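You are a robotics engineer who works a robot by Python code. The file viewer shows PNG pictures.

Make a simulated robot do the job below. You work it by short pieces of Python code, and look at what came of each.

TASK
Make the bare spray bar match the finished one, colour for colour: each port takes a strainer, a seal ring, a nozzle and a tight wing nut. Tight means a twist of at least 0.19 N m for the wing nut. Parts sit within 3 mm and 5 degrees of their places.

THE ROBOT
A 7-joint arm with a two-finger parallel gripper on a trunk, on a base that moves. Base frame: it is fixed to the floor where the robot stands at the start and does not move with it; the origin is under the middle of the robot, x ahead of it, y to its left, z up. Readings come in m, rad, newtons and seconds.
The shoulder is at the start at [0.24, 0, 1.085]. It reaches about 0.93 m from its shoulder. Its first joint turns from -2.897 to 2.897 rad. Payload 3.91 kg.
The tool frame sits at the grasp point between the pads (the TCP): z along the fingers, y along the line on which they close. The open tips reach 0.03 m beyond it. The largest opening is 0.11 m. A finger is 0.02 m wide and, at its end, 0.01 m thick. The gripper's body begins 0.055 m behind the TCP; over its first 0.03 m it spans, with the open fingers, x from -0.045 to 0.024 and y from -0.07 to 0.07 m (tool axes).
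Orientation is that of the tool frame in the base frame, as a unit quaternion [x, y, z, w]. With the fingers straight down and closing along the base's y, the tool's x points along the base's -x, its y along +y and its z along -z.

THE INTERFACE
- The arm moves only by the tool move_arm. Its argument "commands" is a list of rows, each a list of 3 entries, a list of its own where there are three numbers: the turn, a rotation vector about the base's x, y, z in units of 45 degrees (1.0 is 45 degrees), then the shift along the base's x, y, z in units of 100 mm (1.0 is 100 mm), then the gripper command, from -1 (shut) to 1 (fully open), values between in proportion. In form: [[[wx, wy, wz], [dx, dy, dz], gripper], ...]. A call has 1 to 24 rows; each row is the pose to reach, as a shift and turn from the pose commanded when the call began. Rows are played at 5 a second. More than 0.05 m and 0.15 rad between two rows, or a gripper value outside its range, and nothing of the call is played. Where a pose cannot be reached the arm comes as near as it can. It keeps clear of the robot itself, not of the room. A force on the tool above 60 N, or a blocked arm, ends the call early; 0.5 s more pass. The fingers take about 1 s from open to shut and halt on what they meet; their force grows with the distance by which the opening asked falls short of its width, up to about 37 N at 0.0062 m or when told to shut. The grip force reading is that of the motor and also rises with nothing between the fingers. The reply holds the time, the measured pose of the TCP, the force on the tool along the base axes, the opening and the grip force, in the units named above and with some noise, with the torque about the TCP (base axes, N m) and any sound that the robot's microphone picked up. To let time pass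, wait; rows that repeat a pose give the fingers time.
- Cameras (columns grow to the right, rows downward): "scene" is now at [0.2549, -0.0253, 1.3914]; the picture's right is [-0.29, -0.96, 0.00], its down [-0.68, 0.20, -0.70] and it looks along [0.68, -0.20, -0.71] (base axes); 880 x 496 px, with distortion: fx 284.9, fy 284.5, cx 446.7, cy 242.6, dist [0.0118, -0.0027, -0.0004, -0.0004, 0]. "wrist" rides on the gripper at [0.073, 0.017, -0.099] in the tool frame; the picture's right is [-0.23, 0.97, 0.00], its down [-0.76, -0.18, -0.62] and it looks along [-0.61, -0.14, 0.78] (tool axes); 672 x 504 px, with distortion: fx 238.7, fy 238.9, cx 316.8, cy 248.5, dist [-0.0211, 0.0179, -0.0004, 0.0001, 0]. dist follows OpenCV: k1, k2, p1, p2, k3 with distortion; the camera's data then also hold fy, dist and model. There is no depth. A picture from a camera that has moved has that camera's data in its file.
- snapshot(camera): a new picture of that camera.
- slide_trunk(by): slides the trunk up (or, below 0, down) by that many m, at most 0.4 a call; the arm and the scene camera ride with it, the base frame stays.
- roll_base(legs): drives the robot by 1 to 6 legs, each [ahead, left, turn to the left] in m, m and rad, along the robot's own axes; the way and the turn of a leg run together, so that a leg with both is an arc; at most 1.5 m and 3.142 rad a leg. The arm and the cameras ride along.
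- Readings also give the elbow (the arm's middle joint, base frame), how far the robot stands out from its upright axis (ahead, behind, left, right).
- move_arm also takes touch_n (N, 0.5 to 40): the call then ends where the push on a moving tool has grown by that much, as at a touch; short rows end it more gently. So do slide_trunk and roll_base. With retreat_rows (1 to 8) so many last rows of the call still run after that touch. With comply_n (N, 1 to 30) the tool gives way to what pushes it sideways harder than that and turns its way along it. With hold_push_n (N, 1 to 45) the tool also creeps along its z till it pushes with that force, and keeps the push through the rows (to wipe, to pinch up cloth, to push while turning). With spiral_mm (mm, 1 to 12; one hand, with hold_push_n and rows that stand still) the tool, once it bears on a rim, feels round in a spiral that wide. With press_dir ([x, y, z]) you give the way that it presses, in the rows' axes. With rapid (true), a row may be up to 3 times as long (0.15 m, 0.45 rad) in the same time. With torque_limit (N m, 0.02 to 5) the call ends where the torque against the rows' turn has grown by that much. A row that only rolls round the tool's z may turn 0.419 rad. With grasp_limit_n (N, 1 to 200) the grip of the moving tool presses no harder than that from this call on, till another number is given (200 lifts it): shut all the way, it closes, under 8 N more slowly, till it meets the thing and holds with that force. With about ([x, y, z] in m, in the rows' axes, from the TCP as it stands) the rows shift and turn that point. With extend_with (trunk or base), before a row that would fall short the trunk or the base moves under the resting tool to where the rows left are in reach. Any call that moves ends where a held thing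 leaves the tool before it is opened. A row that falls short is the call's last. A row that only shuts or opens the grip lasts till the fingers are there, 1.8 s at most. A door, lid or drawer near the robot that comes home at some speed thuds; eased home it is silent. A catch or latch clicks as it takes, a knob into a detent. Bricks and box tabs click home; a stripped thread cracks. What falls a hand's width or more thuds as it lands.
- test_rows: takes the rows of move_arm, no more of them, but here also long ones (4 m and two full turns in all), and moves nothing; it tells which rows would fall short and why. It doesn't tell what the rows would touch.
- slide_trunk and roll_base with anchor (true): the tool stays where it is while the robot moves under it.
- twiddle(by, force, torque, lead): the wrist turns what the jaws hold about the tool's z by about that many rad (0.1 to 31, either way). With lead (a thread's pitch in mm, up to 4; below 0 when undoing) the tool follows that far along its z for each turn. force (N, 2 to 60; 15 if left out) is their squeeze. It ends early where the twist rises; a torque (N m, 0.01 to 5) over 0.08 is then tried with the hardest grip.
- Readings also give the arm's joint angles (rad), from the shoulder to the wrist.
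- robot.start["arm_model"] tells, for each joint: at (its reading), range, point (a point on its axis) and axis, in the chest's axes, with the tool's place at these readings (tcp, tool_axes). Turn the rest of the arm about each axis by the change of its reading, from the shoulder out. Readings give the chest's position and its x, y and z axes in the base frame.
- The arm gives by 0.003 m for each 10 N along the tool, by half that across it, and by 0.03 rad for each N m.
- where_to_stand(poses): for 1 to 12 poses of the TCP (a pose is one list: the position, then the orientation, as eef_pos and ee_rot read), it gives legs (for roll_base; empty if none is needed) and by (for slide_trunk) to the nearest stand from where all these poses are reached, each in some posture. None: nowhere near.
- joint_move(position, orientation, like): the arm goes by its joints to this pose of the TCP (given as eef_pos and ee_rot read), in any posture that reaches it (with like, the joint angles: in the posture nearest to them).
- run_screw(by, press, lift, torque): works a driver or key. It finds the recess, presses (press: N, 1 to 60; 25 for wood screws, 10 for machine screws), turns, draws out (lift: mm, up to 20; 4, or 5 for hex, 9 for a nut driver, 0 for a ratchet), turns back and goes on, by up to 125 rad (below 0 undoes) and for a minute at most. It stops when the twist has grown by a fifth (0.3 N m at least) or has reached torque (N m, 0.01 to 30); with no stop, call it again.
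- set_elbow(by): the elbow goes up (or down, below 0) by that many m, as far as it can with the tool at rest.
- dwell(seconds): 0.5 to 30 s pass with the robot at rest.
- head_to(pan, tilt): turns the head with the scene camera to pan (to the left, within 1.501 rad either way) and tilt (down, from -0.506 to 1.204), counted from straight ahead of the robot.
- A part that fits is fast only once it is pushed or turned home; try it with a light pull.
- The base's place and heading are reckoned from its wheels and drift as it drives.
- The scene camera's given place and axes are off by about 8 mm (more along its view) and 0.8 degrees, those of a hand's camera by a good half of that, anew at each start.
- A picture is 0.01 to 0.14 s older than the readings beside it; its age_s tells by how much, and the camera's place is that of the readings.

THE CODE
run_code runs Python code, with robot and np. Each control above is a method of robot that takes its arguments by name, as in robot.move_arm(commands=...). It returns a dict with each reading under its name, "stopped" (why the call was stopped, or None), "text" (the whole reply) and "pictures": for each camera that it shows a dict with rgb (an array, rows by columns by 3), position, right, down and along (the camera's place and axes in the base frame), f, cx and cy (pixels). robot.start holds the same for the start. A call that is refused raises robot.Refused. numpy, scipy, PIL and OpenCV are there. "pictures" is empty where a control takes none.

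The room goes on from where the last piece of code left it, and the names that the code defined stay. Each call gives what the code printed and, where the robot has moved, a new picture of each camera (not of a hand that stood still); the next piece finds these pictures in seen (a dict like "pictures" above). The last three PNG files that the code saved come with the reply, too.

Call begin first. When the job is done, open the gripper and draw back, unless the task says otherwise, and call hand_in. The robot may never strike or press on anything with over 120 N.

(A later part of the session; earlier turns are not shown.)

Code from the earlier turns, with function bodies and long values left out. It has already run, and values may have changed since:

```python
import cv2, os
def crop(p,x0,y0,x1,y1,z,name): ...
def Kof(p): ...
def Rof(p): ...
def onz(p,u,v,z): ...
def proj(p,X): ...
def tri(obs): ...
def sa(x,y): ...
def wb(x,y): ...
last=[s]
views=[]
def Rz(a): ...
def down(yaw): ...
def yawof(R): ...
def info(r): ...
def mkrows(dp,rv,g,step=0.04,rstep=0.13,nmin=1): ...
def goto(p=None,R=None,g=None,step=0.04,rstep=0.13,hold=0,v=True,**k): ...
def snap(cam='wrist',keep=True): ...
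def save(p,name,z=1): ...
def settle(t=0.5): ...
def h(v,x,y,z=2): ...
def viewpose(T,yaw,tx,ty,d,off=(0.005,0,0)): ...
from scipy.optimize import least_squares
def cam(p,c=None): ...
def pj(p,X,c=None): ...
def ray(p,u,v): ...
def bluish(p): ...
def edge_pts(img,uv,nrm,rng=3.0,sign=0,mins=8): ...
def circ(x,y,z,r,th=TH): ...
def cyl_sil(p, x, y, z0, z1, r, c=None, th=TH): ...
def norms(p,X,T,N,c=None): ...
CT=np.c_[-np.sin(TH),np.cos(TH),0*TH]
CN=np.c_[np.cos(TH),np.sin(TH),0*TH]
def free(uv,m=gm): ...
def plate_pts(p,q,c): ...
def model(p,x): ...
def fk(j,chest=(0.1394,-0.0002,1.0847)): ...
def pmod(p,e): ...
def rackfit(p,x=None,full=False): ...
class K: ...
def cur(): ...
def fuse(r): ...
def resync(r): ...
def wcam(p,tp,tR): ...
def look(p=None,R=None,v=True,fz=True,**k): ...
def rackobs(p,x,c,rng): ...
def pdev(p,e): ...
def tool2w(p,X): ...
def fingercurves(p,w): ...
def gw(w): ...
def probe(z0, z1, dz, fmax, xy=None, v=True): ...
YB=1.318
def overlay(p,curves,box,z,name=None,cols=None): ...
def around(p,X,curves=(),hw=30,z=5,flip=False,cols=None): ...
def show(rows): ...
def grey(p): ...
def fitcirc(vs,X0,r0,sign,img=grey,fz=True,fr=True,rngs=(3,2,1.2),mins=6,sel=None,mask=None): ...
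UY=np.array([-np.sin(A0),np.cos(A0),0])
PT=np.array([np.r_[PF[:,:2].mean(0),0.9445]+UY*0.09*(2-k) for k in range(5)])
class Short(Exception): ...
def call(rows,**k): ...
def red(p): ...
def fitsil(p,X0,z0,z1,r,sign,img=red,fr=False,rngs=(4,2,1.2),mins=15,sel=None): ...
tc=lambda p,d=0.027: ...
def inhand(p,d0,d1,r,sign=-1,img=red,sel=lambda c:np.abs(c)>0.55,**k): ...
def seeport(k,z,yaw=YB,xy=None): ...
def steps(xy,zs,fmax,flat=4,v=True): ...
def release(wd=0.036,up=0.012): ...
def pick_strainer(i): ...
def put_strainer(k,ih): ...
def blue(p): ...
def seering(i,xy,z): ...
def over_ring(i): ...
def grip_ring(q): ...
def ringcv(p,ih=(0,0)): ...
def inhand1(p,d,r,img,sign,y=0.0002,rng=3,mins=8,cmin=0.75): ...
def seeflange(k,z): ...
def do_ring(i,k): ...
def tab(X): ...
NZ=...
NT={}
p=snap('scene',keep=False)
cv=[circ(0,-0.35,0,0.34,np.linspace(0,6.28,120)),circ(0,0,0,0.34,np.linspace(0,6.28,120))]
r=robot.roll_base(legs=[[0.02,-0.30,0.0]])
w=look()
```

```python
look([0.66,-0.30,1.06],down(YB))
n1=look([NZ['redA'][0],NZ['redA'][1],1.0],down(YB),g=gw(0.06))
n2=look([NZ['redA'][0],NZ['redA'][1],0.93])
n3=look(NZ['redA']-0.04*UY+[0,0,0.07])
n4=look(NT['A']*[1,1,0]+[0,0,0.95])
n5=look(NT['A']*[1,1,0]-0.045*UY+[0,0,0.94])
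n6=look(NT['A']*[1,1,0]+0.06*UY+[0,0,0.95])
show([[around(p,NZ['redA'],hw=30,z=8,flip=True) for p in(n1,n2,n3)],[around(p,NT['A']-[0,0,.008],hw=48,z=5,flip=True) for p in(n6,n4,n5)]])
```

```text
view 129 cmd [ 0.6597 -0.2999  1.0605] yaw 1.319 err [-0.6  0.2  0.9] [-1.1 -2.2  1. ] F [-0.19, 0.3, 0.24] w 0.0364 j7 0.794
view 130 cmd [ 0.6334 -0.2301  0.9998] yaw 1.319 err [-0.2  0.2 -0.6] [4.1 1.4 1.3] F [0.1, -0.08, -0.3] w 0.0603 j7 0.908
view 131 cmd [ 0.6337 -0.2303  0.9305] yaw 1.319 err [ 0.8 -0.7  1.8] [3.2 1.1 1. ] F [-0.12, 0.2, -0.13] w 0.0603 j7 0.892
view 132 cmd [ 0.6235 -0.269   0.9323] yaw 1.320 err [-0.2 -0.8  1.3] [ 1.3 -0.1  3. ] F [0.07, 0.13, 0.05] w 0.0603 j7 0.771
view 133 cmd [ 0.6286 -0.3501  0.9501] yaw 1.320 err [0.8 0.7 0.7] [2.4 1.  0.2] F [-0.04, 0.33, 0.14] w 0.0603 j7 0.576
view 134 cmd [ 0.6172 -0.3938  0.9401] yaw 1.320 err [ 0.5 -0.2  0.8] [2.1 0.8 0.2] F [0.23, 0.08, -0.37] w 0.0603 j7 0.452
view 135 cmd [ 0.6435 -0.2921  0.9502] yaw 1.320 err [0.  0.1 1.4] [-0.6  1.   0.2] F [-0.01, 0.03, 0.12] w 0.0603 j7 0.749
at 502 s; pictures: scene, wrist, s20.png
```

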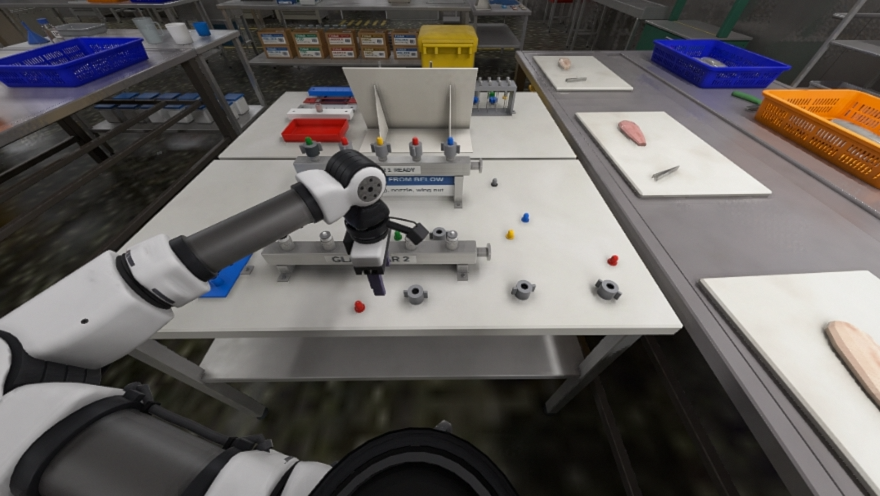

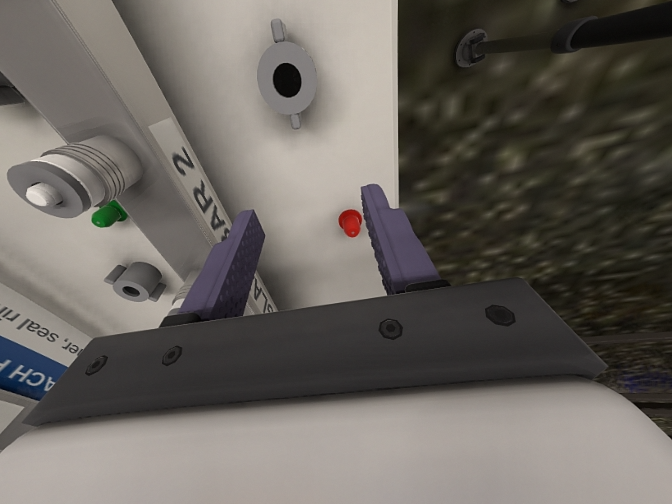

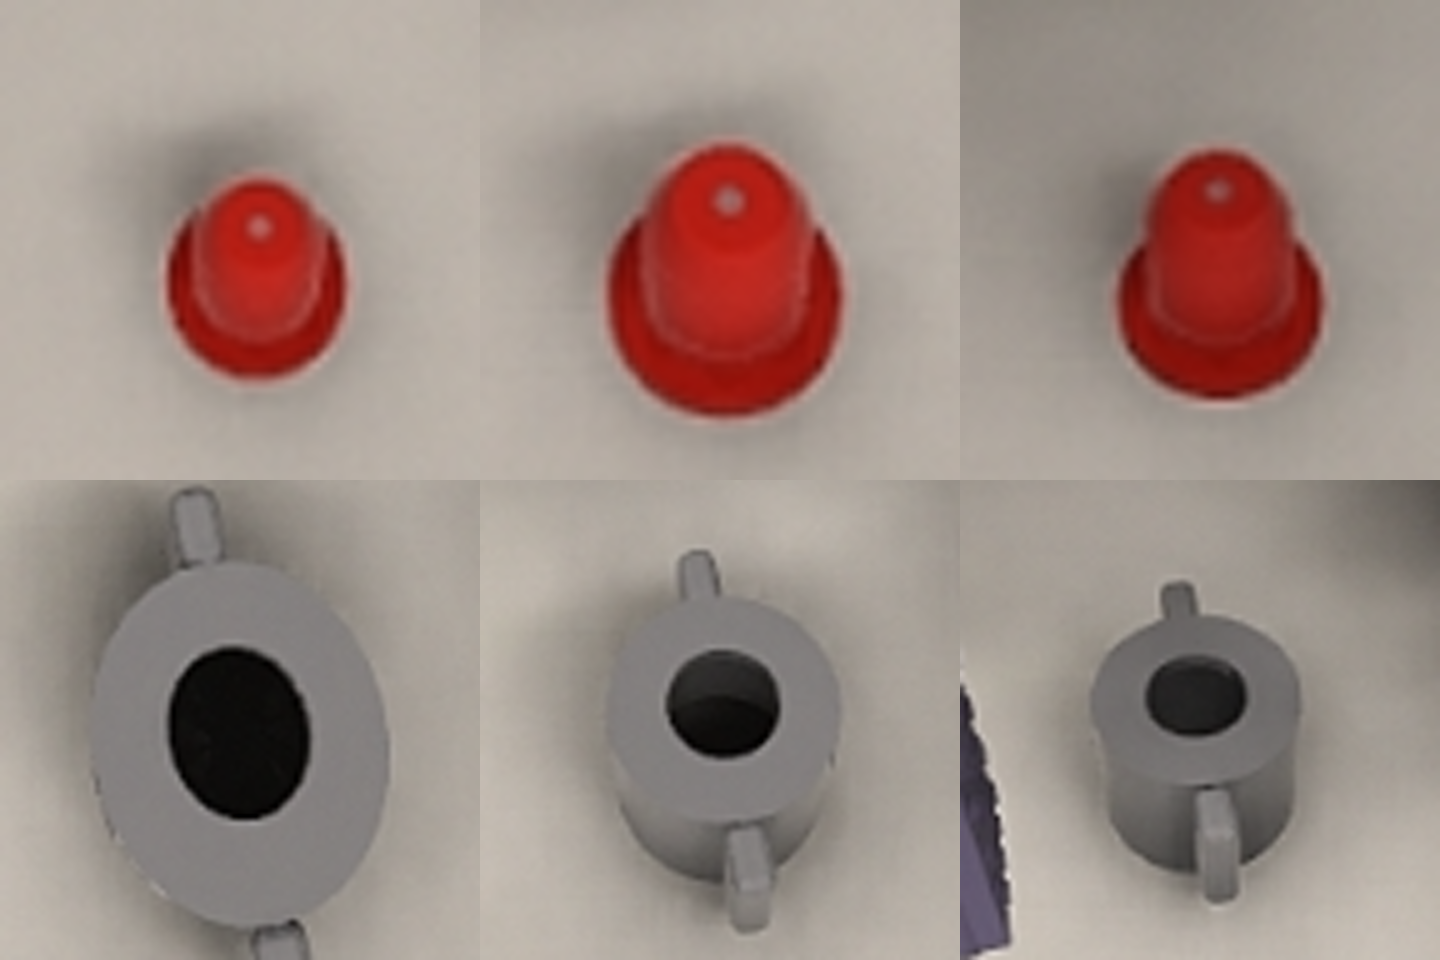

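```python
print(last[0]['elbow'],last[0]['joint angles'])
def unflip(p,X,x,y,hw,z):
    u,v=pj(p,X)[0].round().astype(int);return (p,u+hw-(x+.5)/z-.5,v+hw-(y+.5)/z-.5)
tip=tri([unflip(n1,NZ['redA'],260,227,30,8),unflip(n2,NZ['redA'],728-480,200,30,8),unflip(n3,NZ['redA'],1218-960,190,30,8)]);print('tip',tip)
def sat(p):
    if 's' not in p: im=p['rgb'].astype(float);p['s']=im.max(2)-im.min(2)
    return p['s']
def grn(p): return p['rgb'][...,1].astype(float)
q=fitcirc([n1,n2,n3],np.r_[tip[0][:2],0.851],0.0105,1,grn,sel=lambda c:c<0.0,rngs=(4,2,1.2));print('flange',q)
qh=fitcirc([n4,n5,n6],np.r_[NT['A'][:2],0.877],0.008,1,rngs=(5,3,2,1.2));print('hole',qh)
qo=fitcirc([n4,n5,n6],qh[0][:3],0.016,1,sel=lambda c:c>0,rngs=(3,2,1.2),fz=False);print('outer',qo)
c=q[0];h_=qh[0];ro=qo[0][3]
show([[around(p,NZ['redA'],[circ(*c),circ(*c[:2],tip[0][2],0.005),circ(*c[:2],c[2]+0.003,0.007)],hw=30,z=8,flip=True) for p in(n1,n2,n3)],[around(p,NT['A']-[0,0,.008],[circ(*h_),circ(*h_[:3],ro),circ(*h_[:2],0.8505,ro),circ(*h_[:3],0.026)],hw=48,z=5,flip=True) for p in(n6,n4,n5)]])
```

```text
[0.4413, 0.0064, 1.1304] [-1.133, 1.709, 1.415, 2.187, 1.367, 1.62, 0.749]
tip (array([ 0.6346, -0.2322,  0.8711]), [0.0003711027889962048, 0.0006884861224956657, 0.0003302479951037747])
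flange (array([ 0.6349, -0.2318,  0.8486,  0.0109]), 0.4141258353714448, 72)
hole (array([ 0.6275, -0.3515,  0.8751,  0.0082]), 0.5519279019471853, 143)
outer (array([ 0.6278, -0.3512,  0.8751,  0.0167]), 0.47768075258247245, 52)
at 502 s; pictures: s21.png
```

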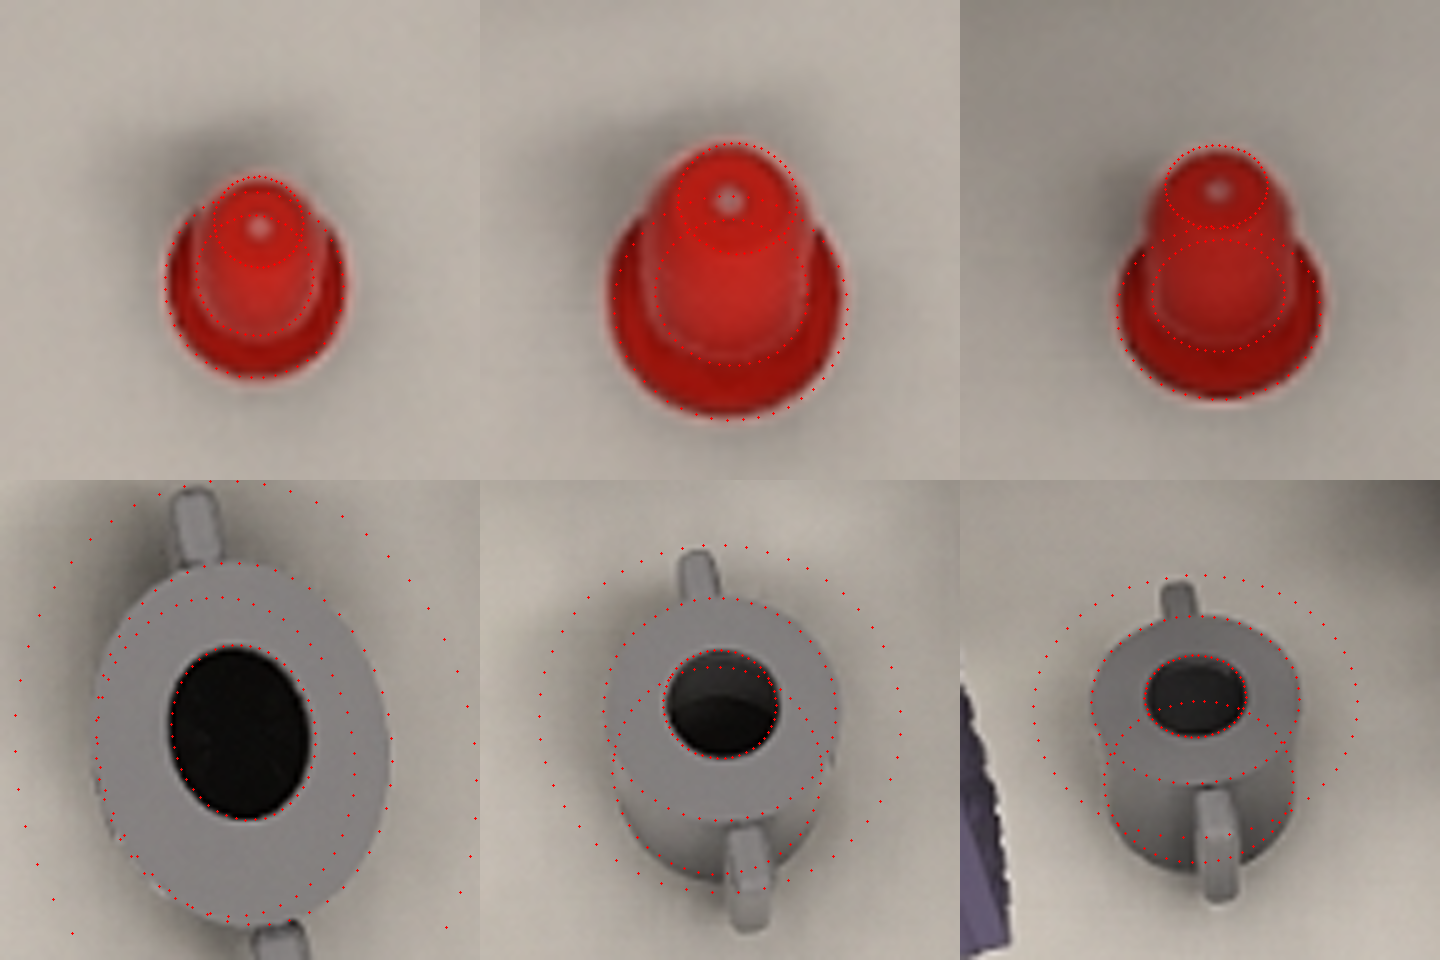

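```python
NZ['redA']=np.r_[c[:2],0.86];NT['A']=h_[:3].copy()
X=NZ['redA']+0.06*UY
look([X[0],X[1],0.95],down(YB),g=-1);look([X[0],X[1],0.895])
probe(0.884,0.876,0.0006,3)
look([X[0],X[1],0.95],g=gw(0.036));look([X[0],X[1],1.04])
pv=[]
for k in range(5):
    goto([PT[k,0],PT[k,1],1.05],down(YB),v=False);pv.append(look([PT[k,0],PT[k,1],1.025]))
show([around(pv[k],PT[k]+[0,0,.008],[circ(*PT[k,:2],0.9567,0.011),circ(*PT[k,:2],0.9447,0.0108)],hw=30,z=5) for k in range(5)])
```

```text
view 136 cmd [ 0.65   -0.1737  0.9499] yaw 1.318 err [ 0.8 -0.2 -1.1] [-2.2  2.8 -0.9] F [-0.42, 0.23, 0.46] w 0.04 j7 1.08
view 137 cmd [ 0.65   -0.1736  0.895 ] yaw 1.318 err [0.2 1.2 0.4] [-3.1  4.  -2.2] F [-0.23, -0.35, -0.29] w 0.0163 j7 1.077
z 0.8840 meas 0.8836 F [-0.13 -0.07  0.08] [-0.02, -0.02, 0.0] w 0.0001 
z 0.8834 meas 0.8837 F [-0.1   0.2  -0.04] [0.03, 0.01, 0.02] w 0.0001 
z 0.8828 meas 0.8823 F [-0.24 -0.16  0.27] [0.02, 0.01, 0.02] w 0.0001 
z 0.8822 meas 0.8816 F [ 0.02  0.04 -0.02] [0.03, 0.04, 0.01] w 0.0001 
z 0.8816 meas 0.8816 F [-0.23  0.04  0.27] [0.01, 0.0, -0.01] w 0.0001 
z 0.8810 meas 0.8809 F [0.02 0.16 0.11] [-0.03, 0.01, 0.01] w 0.0001 
z 0.8804 meas 0.8809 F [0.   0.03 0.23] [-0.05, -0.02, 0.03] w 0.0001 
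z 0.8798 meas 0.8802 F [-0.25  0.51  0.17] [0.01, 0.02, 0.02] w 0.0001 
z 0.8792 meas 0.8802 F [ 0.01 -0.04  0.51] [-0.01, -0.04, -0.03] w 0.0001 
z 0.8786 meas 0.8802 F [-0.18  0.2   2.35] [0.02, -0.04, 0.04] w 0.0001 
z 0.8780 meas 0.8802 F [-0.26  0.36  2.77] [0.02, -0.02, -0.03] w 0.0001 
z 0.8774 meas 0.8802 F [-0.28  0.01  4.84] [0.07, -0.04, 0.02] w 0.0001 
view 138 cmd [ 0.6501 -0.1736  0.9501] yaw 1.317 err [1.3 1.  0.5] [ 0.9  1.9 -2. ] F [0.02, -0.09, -0.05] w 0.0359 j7 1.084
view 139 cmd [ 0.6501 -0.1737  1.0401] yaw 1.317 err [1.2 0.  1.3] [ 0.8  1.7 -1.9] F [0.25, 0.4, 0.26] w 0.0359 j7 1.117
view 140 cmd [ 0.7857 -0.1001  1.0251] yaw 1.318 err [0.8 0.2 1.1] [ 1.1 -1.5 -0.9] F [0.46, -0.39, -0.19] w 0.0359 j7 1.449
view 141 cmd [ 0.7631 -0.1872  1.0251] yaw 1.318 err [0.1 0.  1.1] [ 1.1 -1.5 -2.4] F [-0.03, 0.31, -0.02] w 0.0359 j7 1.21
view 142 cmd [ 0.7405 -0.2744  1.0251] yaw 1.318 err [ 0.6 -1.   1.4] [ 1.1 -1.5 -2.4] F [0.37, 0.15, -0.05] w 0.0359 j7 0.984
view 143 cmd [ 0.718  -0.3615  1.025 ] yaw 1.318 err [0.9 0.7 0.1] [ 1.1 -1.5 -2.4] F [-0.22, -0.26, 0.1] w 0.0359 j7 0.775
view 144 cmd [ 0.6954 -0.4487  1.025 ] yaw 1.318 err [ 0.2 -0.6 -0.1] [ 1.2 -1.5 -2.4] F [0.01, -0.31, 0.3] w 0.0359 j7 0.59
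at 530 s; pictures: scene, wrist, s22.png
```

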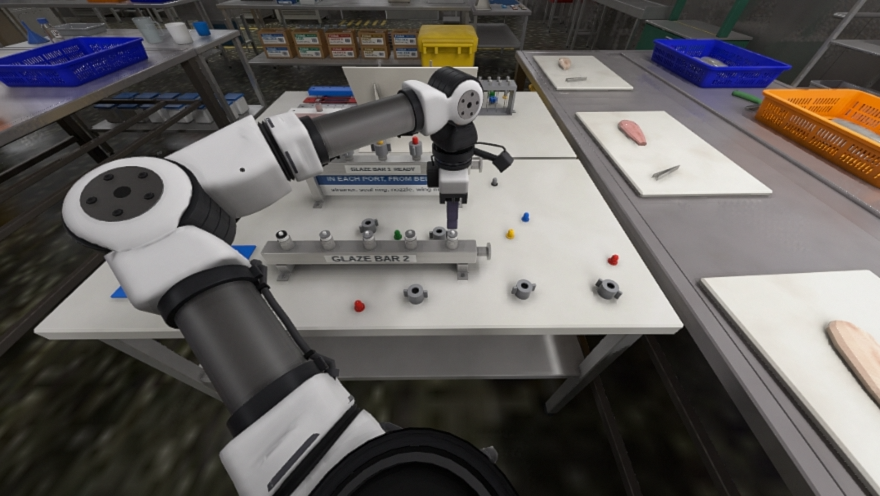

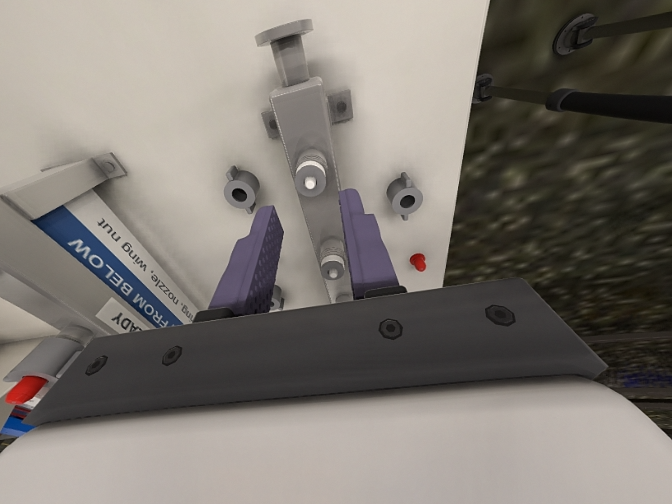

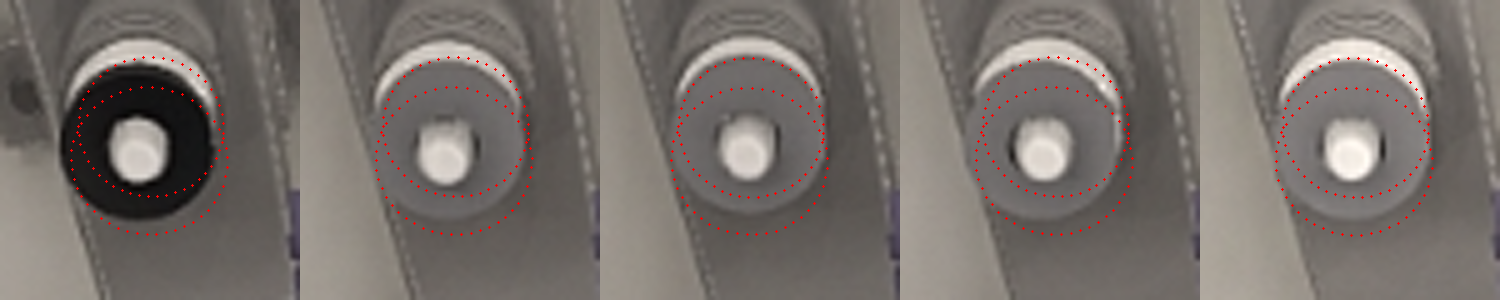

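```python
def fitarcs(p,xy,arcs,rngs=(4,2,1.2)):
    # arcs: (z, r, img, sign, lo, hi, mins); lo..hi is the cosine to the view direction (-1 near, +1 far)
    q=np.array(xy[:2],float)
    for rng in rngs:
        O=[];d=q-cam(p)[0][:2];d/=np.linalg.norm(d);cs=CN[:,:2]@d
        for z,r,img,sign,lo,hi,mins in arcs:
            uv,n=norms(p,circ(*q,z,r),CT,CN);off,ok,_=edge_pts(img(p),uv,n,rng,sign,mins);O.append((uv+n*off[:,None],n,ok&(cs>=lo)&(cs<=hi)))
        f=least_squares(lambda y:np.concatenate([((pj(p,circ(*y,a[0],a[1]))-o)*n).sum(1)[ok] for a,(o,n,ok) in zip(arcs,O)]),q,x_scale=.001,loss='soft_l1',f_scale=.25);q=f.x
    return q,float(np.sqrt(np.mean(f.fun**2))),len(f.fun)
FL=[(0.9447,0.0108,grey,-1,-1,-0.35,15)]
PF=[]
for k in range(5):
    q,e,n=fitarcs(pv[k],PT[k]-0.0015*UY,FL);q2=fitarcs(pv[k],q,[(0.9627,0.003,grey,-1,0.5,1,15),(0.9567,0.0038,grey,-1,-0.25,0.25,15)],rngs=(2,1.2));print(k,(q-PT[k,:2])*1e3,e,n,(q2[0]-q)*1e3,q2[1:]);PF.append(q)
PF=np.array(PF);PTold=PT.copy()
ab=np.polyfit(np.arange(5),PF-PT[:,:2],1);PT[:,:2]+=np.arange(5)[:,None]*ab[0]+ab[1];print(PT)
K.p=K.p+[0,0,0.0004]
TZ=0.8487
def minc(p):
    if 'm' not in p: p['m']=p['rgb'].astype(float).min(2)
    return p['m']
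NA=lambda z:[(z,0.0109,minc,1,-1,0.0,12),(z+0.0222,0.0048,minc,1,0.4,1,12)]
def nzcv(q,z): return [circ(*q[:2],z,0.0109),circ(*q[:2],z+0.0222,0.0048)]
def seenz(xy,z,yaw=YB,rngs=(4,2,1.2)):
    w=look([xy[0],xy[1],z],down(yaw));q,e,n=fitarcs(w,xy,NA(TZ),rngs);print(' nozzle',q,round(e,2),n,(q-xy[:2])*1e3);return w,q,e,n
def blob(w,X,hw=30):
    u,v=pj(w,X)[0].round().astype(int);m=(sat(w)>55).astype(np.uint8);m[:max(v-hw,0)]=0;m[v+hw:]=0;m[:,:u-hw]=0;m[:,u+hw:]=0
    n,lab,st,ce=cv2.connectedComponentsWithStats(m);i=1+np.argmax(st[1:,4]);print(' blob',st[i,4],w['rgb'][lab==i].mean(0));return onz(w,*ce[i],TZ+0.009)
goto([K.p[0],K.p[1],1.05],v=False);goto([*NZ['redA'][:2],1.05],v=False)
w,q,e,n=seenz(NZ['redA'],0.94);a=around(w,np.r_[q,TZ+.01],nzcv(q,TZ),hw=30,z=8);print(blob(w,np.r_[q,TZ+.01]))
w,q,e,n=seenz(q,0.915);show([a,around(w,np.r_[q,TZ+.01],nzcv(q,TZ),hw=30,z=8)])
```

```text
0 [ 0.1091 -2.9232] 0.13742793272325926 18 [-0.2083 -0.4279] (0.17883718185528394, 24)
1 [-0.0217 -2.5315] 0.12194047407930807 19 [-0.3739 -0.4253] (0.09056065824309613, 24)
2 [-1.1382 -2.6817] 0.07873019940782378 19 [-0.3908 -0.5922] (0.10811704153020281, 24)
3 [-0.0727 -2.975 ] 0.12509735204607342 19 [-0.2707 -0.5952] (0.09761730687993464, 24)
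4 [-0.9852 -2.5583] 0.0915834524718399 19 [-0.4071 -0.6377] (0.06992724548245889, 24)
[[ 0.7857 -0.1029  0.9445]
 [ 0.7629 -0.19    0.9445]
 [ 0.7401 -0.2771  0.9445]
 [ 0.7173 -0.3642  0.9445]
 [ 0.6945 -0.4513  0.9445]]
view 145 cmd [ 0.6349 -0.2318  0.94  ] yaw 1.318 err [-0.5 -0.8  0.6] [ 1.2 -1.5 -2.4] F [0.19, -0.34, 0.12] w 0.0359 j7 0.901
 nozzle [ 0.6349 -0.2306] 0.18 41 [-0.0012  1.1869]
 blob 715 [157.3147  39.372   31.993 ]
[ 0.6337 -0.2327  0.8577]
view 146 cmd [ 0.6349 -0.2306  0.9149] yaw 1.318 err [-0.3 -0.8 -1.4] [ 1.2 -1.5 -2.4] F [0.12, 0.2, 0.15] w 0.0359 j7 0.901
 nozzle [ 0.6352 -0.2307] 0.14 41 [ 0.3107 -0.1296]
at 535 s; pictures: scene, wrist, s23.png
```

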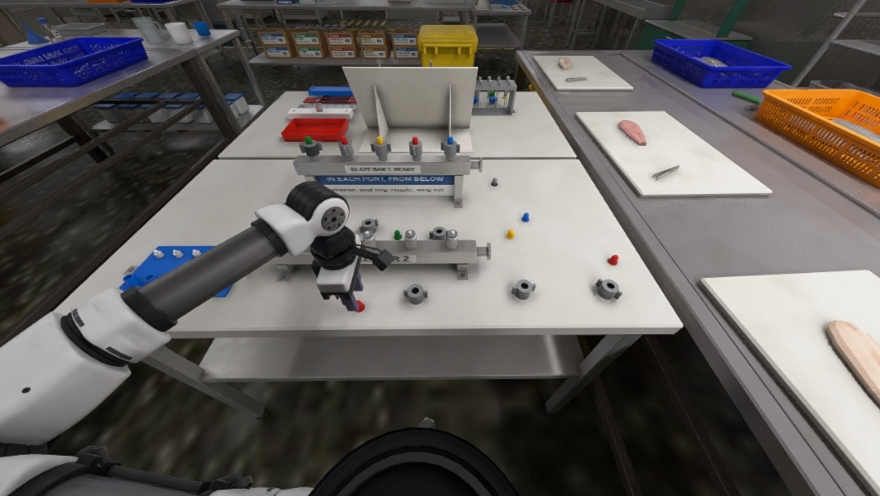

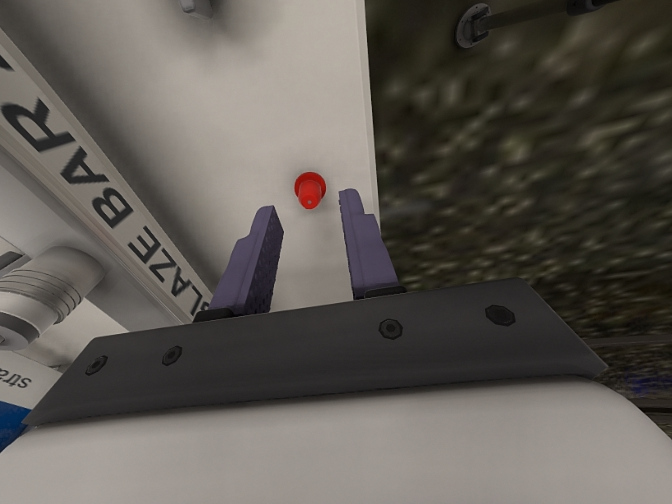

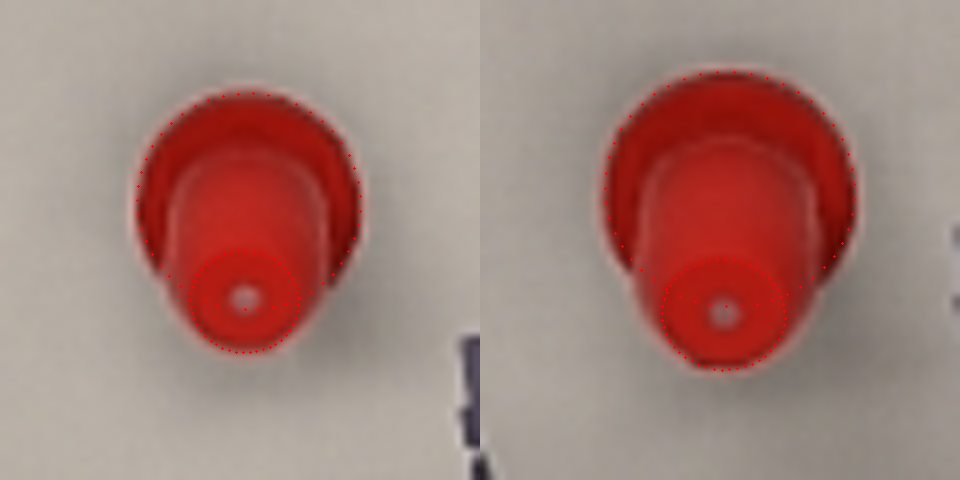

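```python
ZN=0.8852;DN=ZN-TZ
def nz_inhand(w):
    z=w['cp'][2]-DN;arcs=[(z,0.0109,minc,1,-1,-0.7,12),(z+0.0222,0.0048,minc,1,0.6,1,12)]
    q,e,n=fitarcs(w,w['cp'],arcs,(3,2,1.2));ih=w['cR'].inv().apply(np.r_[q,z]-w['cp'])
    qa=fitarcs(w,q,arcs[:1],(2,1.2))[0];qb=fitarcs(w,q,arcs[1:],(2,1.2))[0]
    print(' inhand',ih,round(e,2),n,'base-tip',np.round(w['cR'].inv().apply(np.r_[qa-qb,0])*1e3,2));return ih,e,around(w,np.r_[q,z+.01],nzcv(q,z),hw=30,z=7,cols=[(255,255,255)]*2)
def grip_nz(q):
    z,F,hit=steps(q,[0.895,ZN],2.0,v=False);assert not hit
    r=goto(g=-1,hold=7,grasp_limit_n=15);assert 0.012<r['width']<0.017
    w0=look(fz=False,v=False)
    goto([q[0],q[1],ZN+0.008],step=0.004,v=False);w=look([q[0],q[1],0.93],step=0.015);assert w['w']>0.012
    return w0,w
w0,w=grip_nz(q);_,_,a=nz_inhand(w0);ih,e,b=nz_inhand(w);show([a,b])
```

```text
t=541.3 pos [ 0.6353 -0.2322  0.8853] yaw 1.315 F [0.8, 0.0, -0.3] T [0.02, 0.0, -0.01] w 0.0142 ff 13.9 stop None
view 148 cmd [ 0.6352 -0.2308  0.9299] yaw 1.318 err [ 0.3 -0.8 -1.8] [ 1.1 -1.4 -2.3] F [0.31, 0.04, -0.57] w 0.0142 j7 0.906
 inhand [0.0011 0.0001 0.0365] 0.13 25 base-tip [-0.1  -0.04  0.  ]
 inhand [0.0011 0.0001 0.0365] 0.13 26 base-tip [-0.13  0.02  0.  ]
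at 544 s; pictures: scene, wrist, s24.png
```

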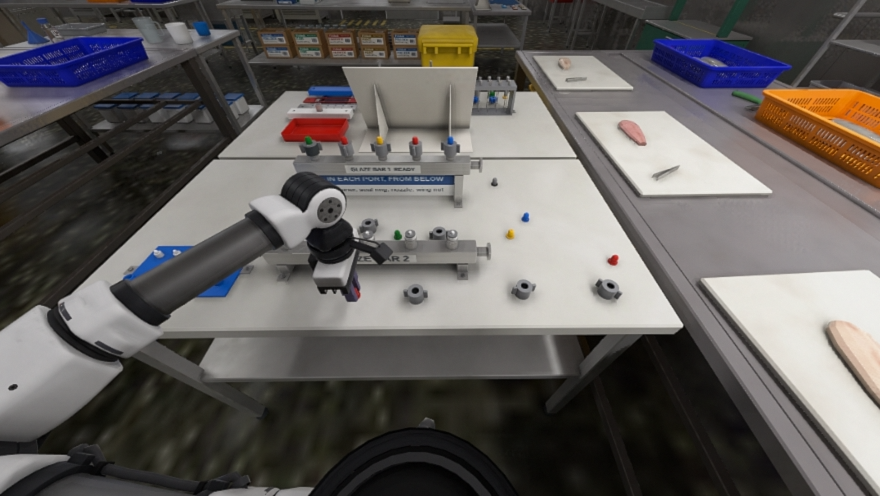

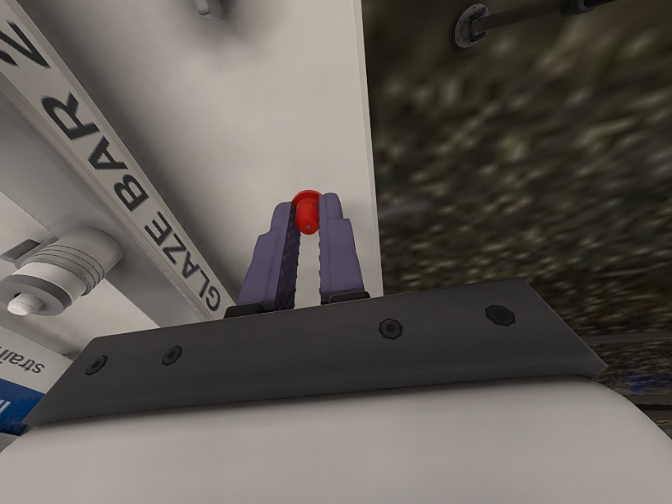

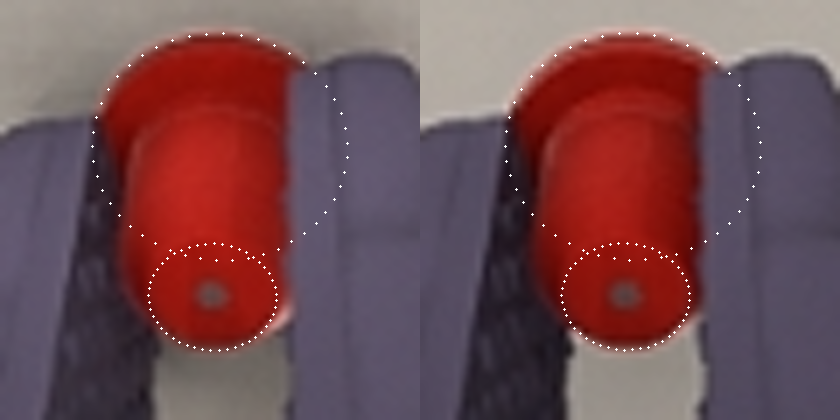

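```python
def align(k,ih,zs,yaw=YB,arcs=None):
    arcs=FL if arcs is None else arcs
    q=PT[k,:2].copy();R=down(yaw)
    for z in zs:
        t=q-R.apply(ih)[:2];w=look([t[0],t[1],z],R,step=0.012,v=False,fz=True)
        q2,e,n=fitarcs(w,q,arcs,(3,2,1.2));print(' align z',z,np.round((q2-q)*1e3,2),round(e,2),n,'w',w['w']);assert e<0.45 and n>=10;q=q2
    return q-R.apply(ih)[:2],q,w
def put_nz(k,ih):
    goto([K.p[0],K.p[1],1.06],v=False);goto([PT[k,0],PT[k,1],1.06],down(YB),v=False)
    t,q,w=align(k,ih,[1.03,1.015,1.004]);a=around(w,tc(w),[circ(*q,0.9447,0.0108)],hw=35,z=6)
    z,F,hit=steps(t,[1.0,0.9985,0.997,0.9955,0.9943,0.9936,0.9929,0.9922,0.9915],1.0)
    w=look(fz=False,v=False);return z,hit,[a,around(w,tc(w),hw=35,z=6)]
z,hit,ims=put_nz(1,ih);show(ims)
```

```text
align z 1.03 [ 0.78 -0.16] 0.08 19 w 0.0142
 align z 1.015 [-0.64  0.17] 0.11 19 w 0.0142
 align z 1.004 [ 0.75 -0.24] 0.12 19 w 0.0142
  z 1.0000 meas 0.9995 F [-0.14 -0.24 -0.01] w 0.0142 
  z 0.9985 meas 0.9982 F [ 0.21  0.22 -0.27] w 0.0142 
  z 0.9970 meas 0.9964 F [-0.21  0.2   0.  ] w 0.0142 
  z 0.9955 meas 0.9944 F [-0.1  -0.08 -0.26] w 0.0142 
  z 0.9943 meas 0.9944 F [ 0.27 -0.09 -0.1 ] w 0.0142 
  z 0.9936 meas 0.9944 F [ 0.   -0.17  0.28] w 0.0142 
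  z 0.9929 meas 0.9926 F [0.24 0.03 0.32] w 0.0142 
  z 0.9922 meas 0.9925 F [ 0.54 -0.04  2.67] w 0.0142
at 558 s; pictures: scene, wrist, s25.png
```

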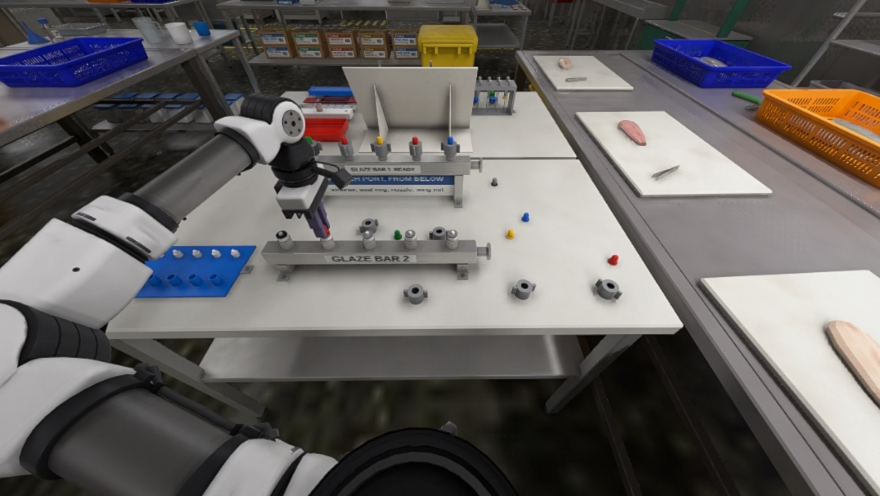

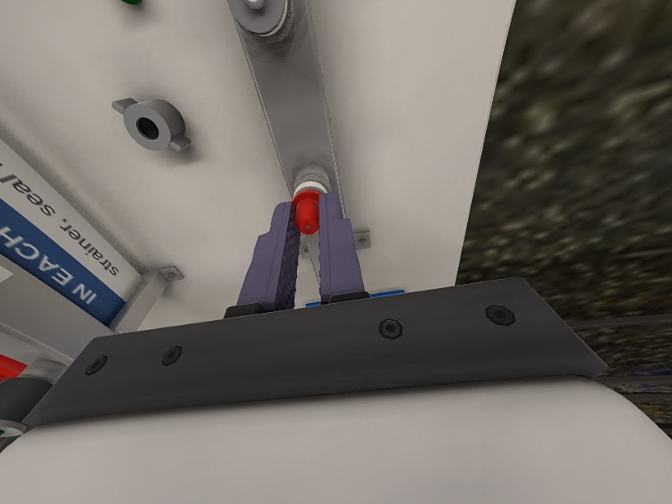

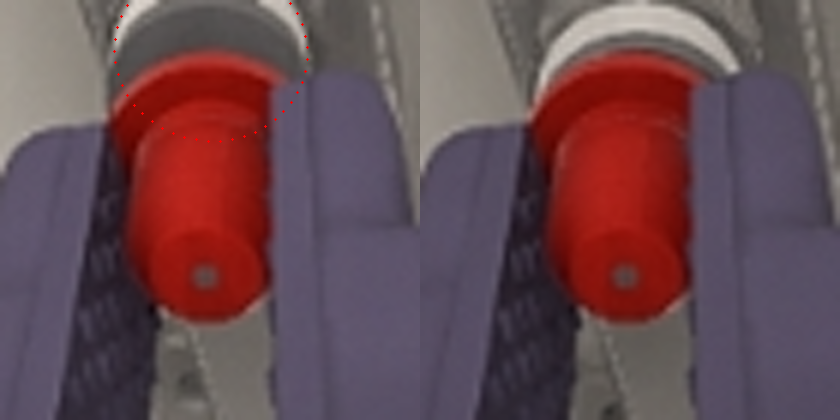

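```python
def finish_nz(k):
    goto([K.p[0],K.p[1],K.p[2]+0.0006],v=False);release(0.034,0.02);w=look([K.p[0],K.p[1],1.035],v=False);return around(w,PT[k]+[0,0,.018],hw=35,z=6)
im=finish_nz(1)
def align(k,ih,zs,yaw=YB,arcs=None):
    arcs=FL if arcs is None else arcs
    q=PT[k,:2].copy();R=down(yaw)
    for i,z in enumerate(zs):
        t=q-R.apply(ih)[:2];w=look([t[0],t[1],z],R,step=0.012,v=False,fz=True)
        q2,e,n=fitarcs(w,q,arcs,(3,2,1.2));print(' align z',z,np.round((q2-q)*1e3,2),round(e,2),n,'w',w['w']);assert e<0.45 and n>=10;q=q+(q2-q)*(0.8 if i==0 else 0.55)
    return q-R.apply(ih)[:2],q,w
def over_nz(name):
    goto([K.p[0],K.p[1],1.06],v=False);X=NZ[name];goto([X[0],X[1],1.06],down(YB),g=gw(0.036),v=False)
    w=look([X[0],X[1],1.02]);q=blob(w,X,40)[:2]
    w,q,e,n=seenz(q,0.965,rngs=(5,3,1.5));a=around(w,np.r_[q,TZ+.01],nzcv(q,TZ),hw=35,z=6,cols=[(255,255,255)]*2);assert e<0.5 and n>25
    return q,a
q,a=over_nz('green');show([im,a]);print(tab(q))
```

```text
view 154 cmd [ 0.8212 -0.3363  1.02  ] yaw 1.318 err [0.1 0.3 0.2] [-1.5 -1.2 -1. ] F [0.24, 0.2, 0.16] w 0.0359 j7 1.025
 blob 238 [25.9202 98.3487 36.1429]
view 155 cmd [ 0.8222 -0.344   0.965 ] yaw 1.318 err [ 0.2  1.6 -1.1] [-1.5 -1.2 -1. ] F [0.14, 0.0, 0.45] w 0.0359 j7 0.995
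 nozzle [ 0.8231 -0.3415] 0.24 41 [0.9178 2.5911]
[ 0.8825 -0.1242]
at 568 s; pictures: scene, wrist, s26.png
```

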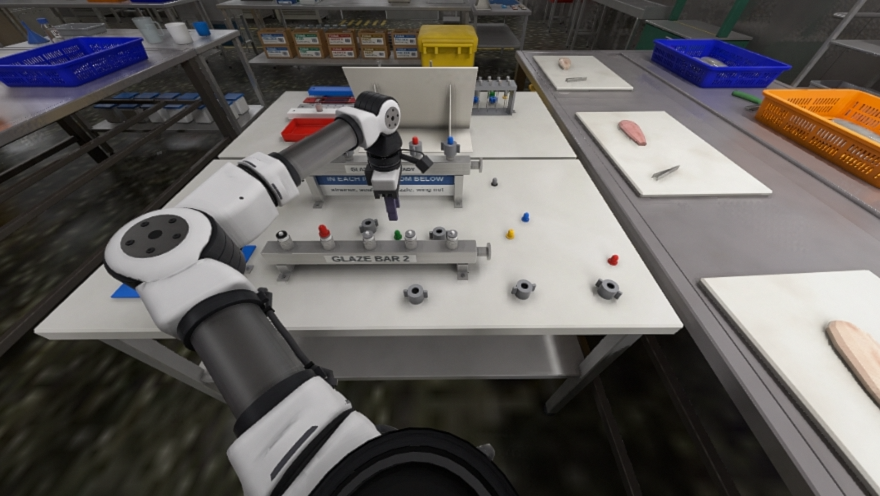

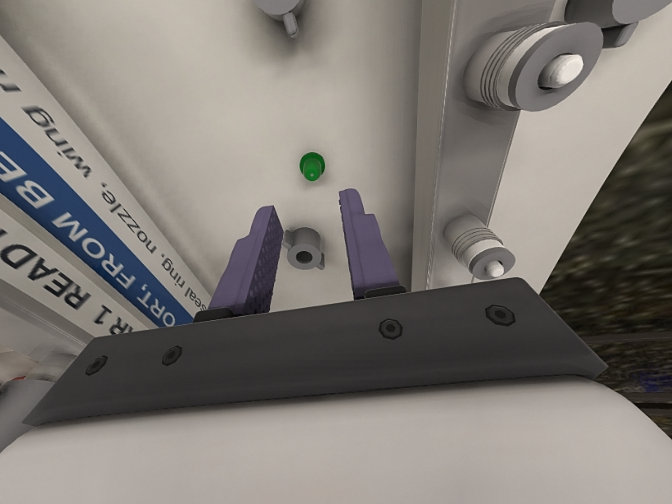

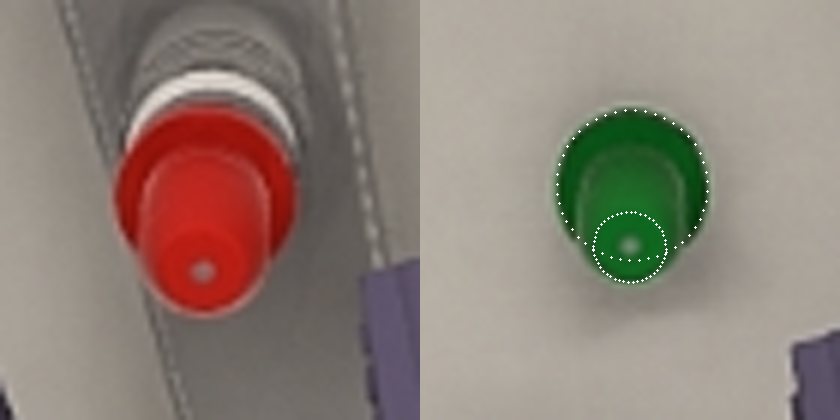

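```python
def take_nz(q):
    z,F,hit=steps(q,[0.945,0.93,0.92],2.0,v=False);assert not hit,(z,F)
    w,q,e,n=seenz(q,0.91);assert e<0.5 and n>25
    w0,w=grip_nz(q);ih,e,b=nz_inhand(w);assert e<0.45 and np.abs(ih[:2]).max()<0.003
    return ih,b
ih,b=take_nz(q);z,hit,ims=put_nz(0,ih);assert hit and z<0.9945
show([b]+[cv2.resize(i,(420,420)) for i in ims+[finish_nz(0)]])
```

```text
view 156 cmd [ 0.8231 -0.3415  0.91  ] yaw 1.318 err [-0.5  1.5  0.9] [-0.3 -2.7 -1. ] F [-0.39, -0.29, -0.31] w 0.0359 j7 0.988
 nozzle [ 0.8229 -0.3411] 0.18 41 [-0.2084  0.4497]
t=579.7 pos [ 0.823  -0.3408  0.8857] yaw 1.317 F [-0.2, 0.5, 0.6] T [0.0, 0.03, 0.04] w 0.0142 ff 13.9 stop None
view 158 cmd [ 0.8229 -0.341   0.93  ] yaw 1.318 err [-1.4  0.7  0.2] [-0.3 -2.6 -0.9] F [0.01, 0.43, -0.06] w 0.0142 j7 0.991
 inhand [0.0003 0.0002 0.0365] 0.15 25 base-tip [-0.13 -0.04  0.  ]
 align z 1.03 [0.21 0.55] 0.1 19 w 0.0142
 align z 1.015 [0.16 0.03] 0.1 19 w 0.0142
 align z 1.004 [-0.79  0.59] 0.14 19 w 0.0142
  z 1.0000 meas 0.9984 F [-0.05  0.15 -0.3 ] w 0.0142 
  z 0.9985 meas 0.9972 F [-0.37  0.12 -0.22] w 0.0142 
  z 0.9970 meas 0.9964 F [ 0.46 -0.09 -0.15] w 0.0142 
  z 0.9955 meas 0.9944 F [ 0.07 -0.09 -0.07] w 0.0142 
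  z 0.9943 meas 0.9934 F [ 0.26  0.34 -0.03] w 0.0142 
  z 0.9936 meas 0.9939 F [ 0.02 -0.48  0.43] w 0.0142 
  z 0.9929 meas 0.9939 F [-0.19 -0.2   0.46] w 0.0142 
  z 0.9922 meas 0.9939 F [0.32 0.05 2.11] w 0.0142
at 602 s; pictures: scene, wrist, s27.png
```

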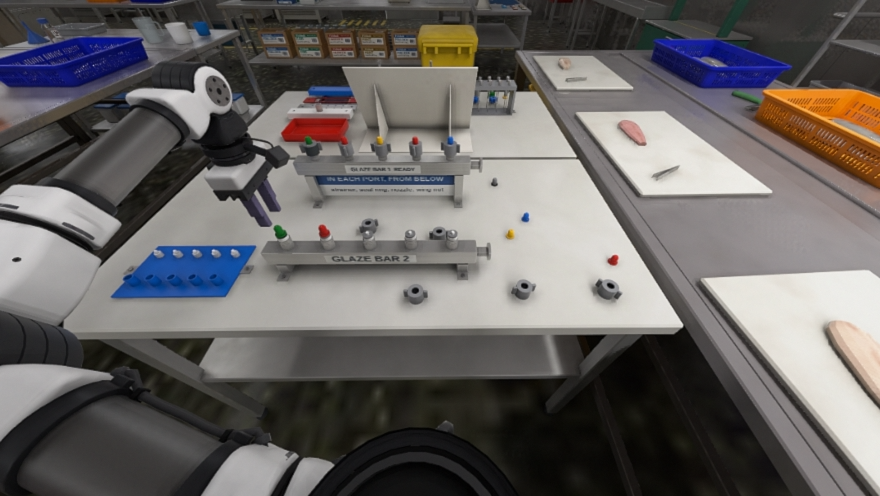

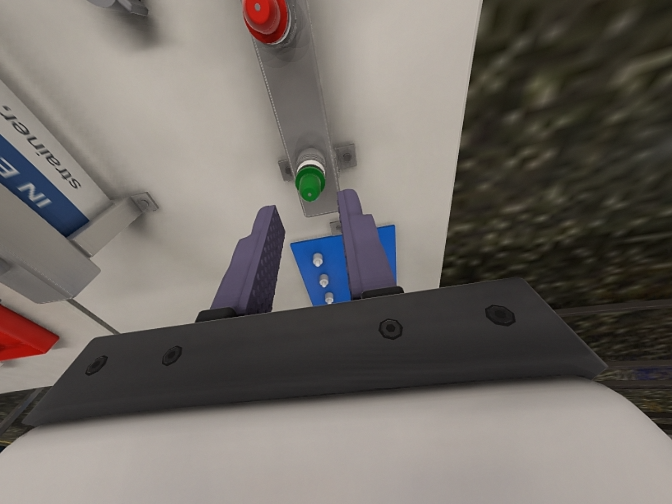

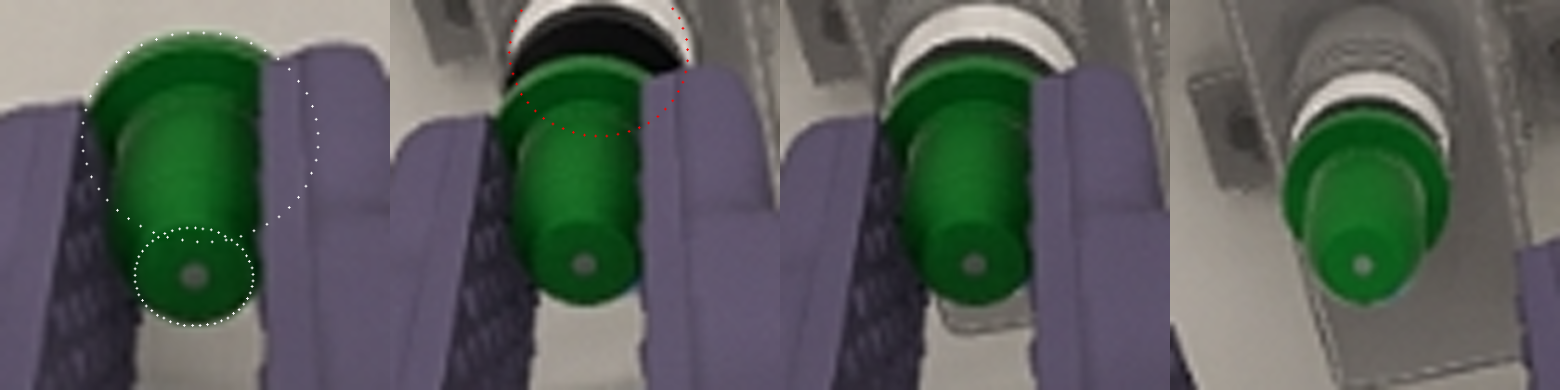

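```python
def do_nz(name,k):
    q,a=over_nz(name);ih,b=take_nz(q);z,hit,ims=put_nz(k,ih)
    if not(hit and z<0.9945): show([a,b]+ims);raise Exception('not seated')
    return [a,b,ims[1],finish_nz(k)]
show(do_nz('yellow',2))
```

```text
view 164 cmd [ 0.7497 -0.6162  1.02  ] yaw 1.318 err [ 0.2  0.7 -0.6] [-2.7  0.3 -1. ] F [-0.12, -0.15, 0.16] w 0.0363 j7 0.578
 blob 453 [218.2936 170.0905  44.8852]
view 165 cmd [ 0.7485 -0.6276  0.965 ] yaw 1.318 err [-0.4  0.5  0.3] [-2.7  0.3 -1. ] F [-0.67, -0.05, -0.13] w 0.0363 j7 0.546
 nozzle [ 0.7506 -0.6264] 0.33 42 [2.0443 1.3104]
view 166 cmd [ 0.7506 -0.6263  0.91  ] yaw 1.318 err [ 0.3  0.7 -0.6] [-2.7  0.3 -1. ] F [0.02, -0.18, -0.08] w 0.0363 j7 0.538
 nozzle [ 0.7498 -0.6268] 0.42 41 [-0.7706 -0.4855]
t=620.4 pos [ 0.7496 -0.6271  0.886 ] yaw 1.317 F [-0.2, 0.1, -0.4] T [0.01, 0.0, 0.02] w 0.0141 ff 14.5 stop None
view 168 cmd [ 0.7498 -0.6269  0.93  ] yaw 1.318 err [-0.8 -0.5  0. ] [-2.7  0.3 -0.9] F [0.01, 0.03, -0.12] w 0.0141 j7 0.539
 inhand [-0.0002  0.0001  0.0365] 0.09 24 base-tip [-0.05 -0.   -0.  ]
 align z 1.03 [-0.    0.07] 0.12 19 w 0.0141
 align z 1.015 [-0.74  0.  ] 0.08 19 w 0.0141
 align z 1.004 [-0.01  0.24] 0.15 19 w 0.0141
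  z 1.0000 meas 0.9991 F [ 0.37 -0.28  0.07] w 0.0141 
  z 0.9985 meas 0.9983 F [-0.29 -0.5   0.08] w 0.0141 
  z 0.9970 meas 0.9967 F [ 0.23 -0.22  0.  ] w 0.0141 
  z 0.9955 meas 0.9947 F [ 0.13 -0.13 -0.11] w 0.0141 
  z 0.9943 meas 0.9934 F [0.27 0.19 0.  ] w 0.0141 
  z 0.9936 meas 0.9932 F [-0.09 -0.13  0.26] w 0.0141 
  z 0.9929 meas 0.9932 F [-0.17 -0.17  0.22] w 0.0141 
  z 0.9922 meas 0.9929 F [0.33 0.47 1.7 ] w 0.0141
at 643 s; pictures: scene, wrist, s28.png
```

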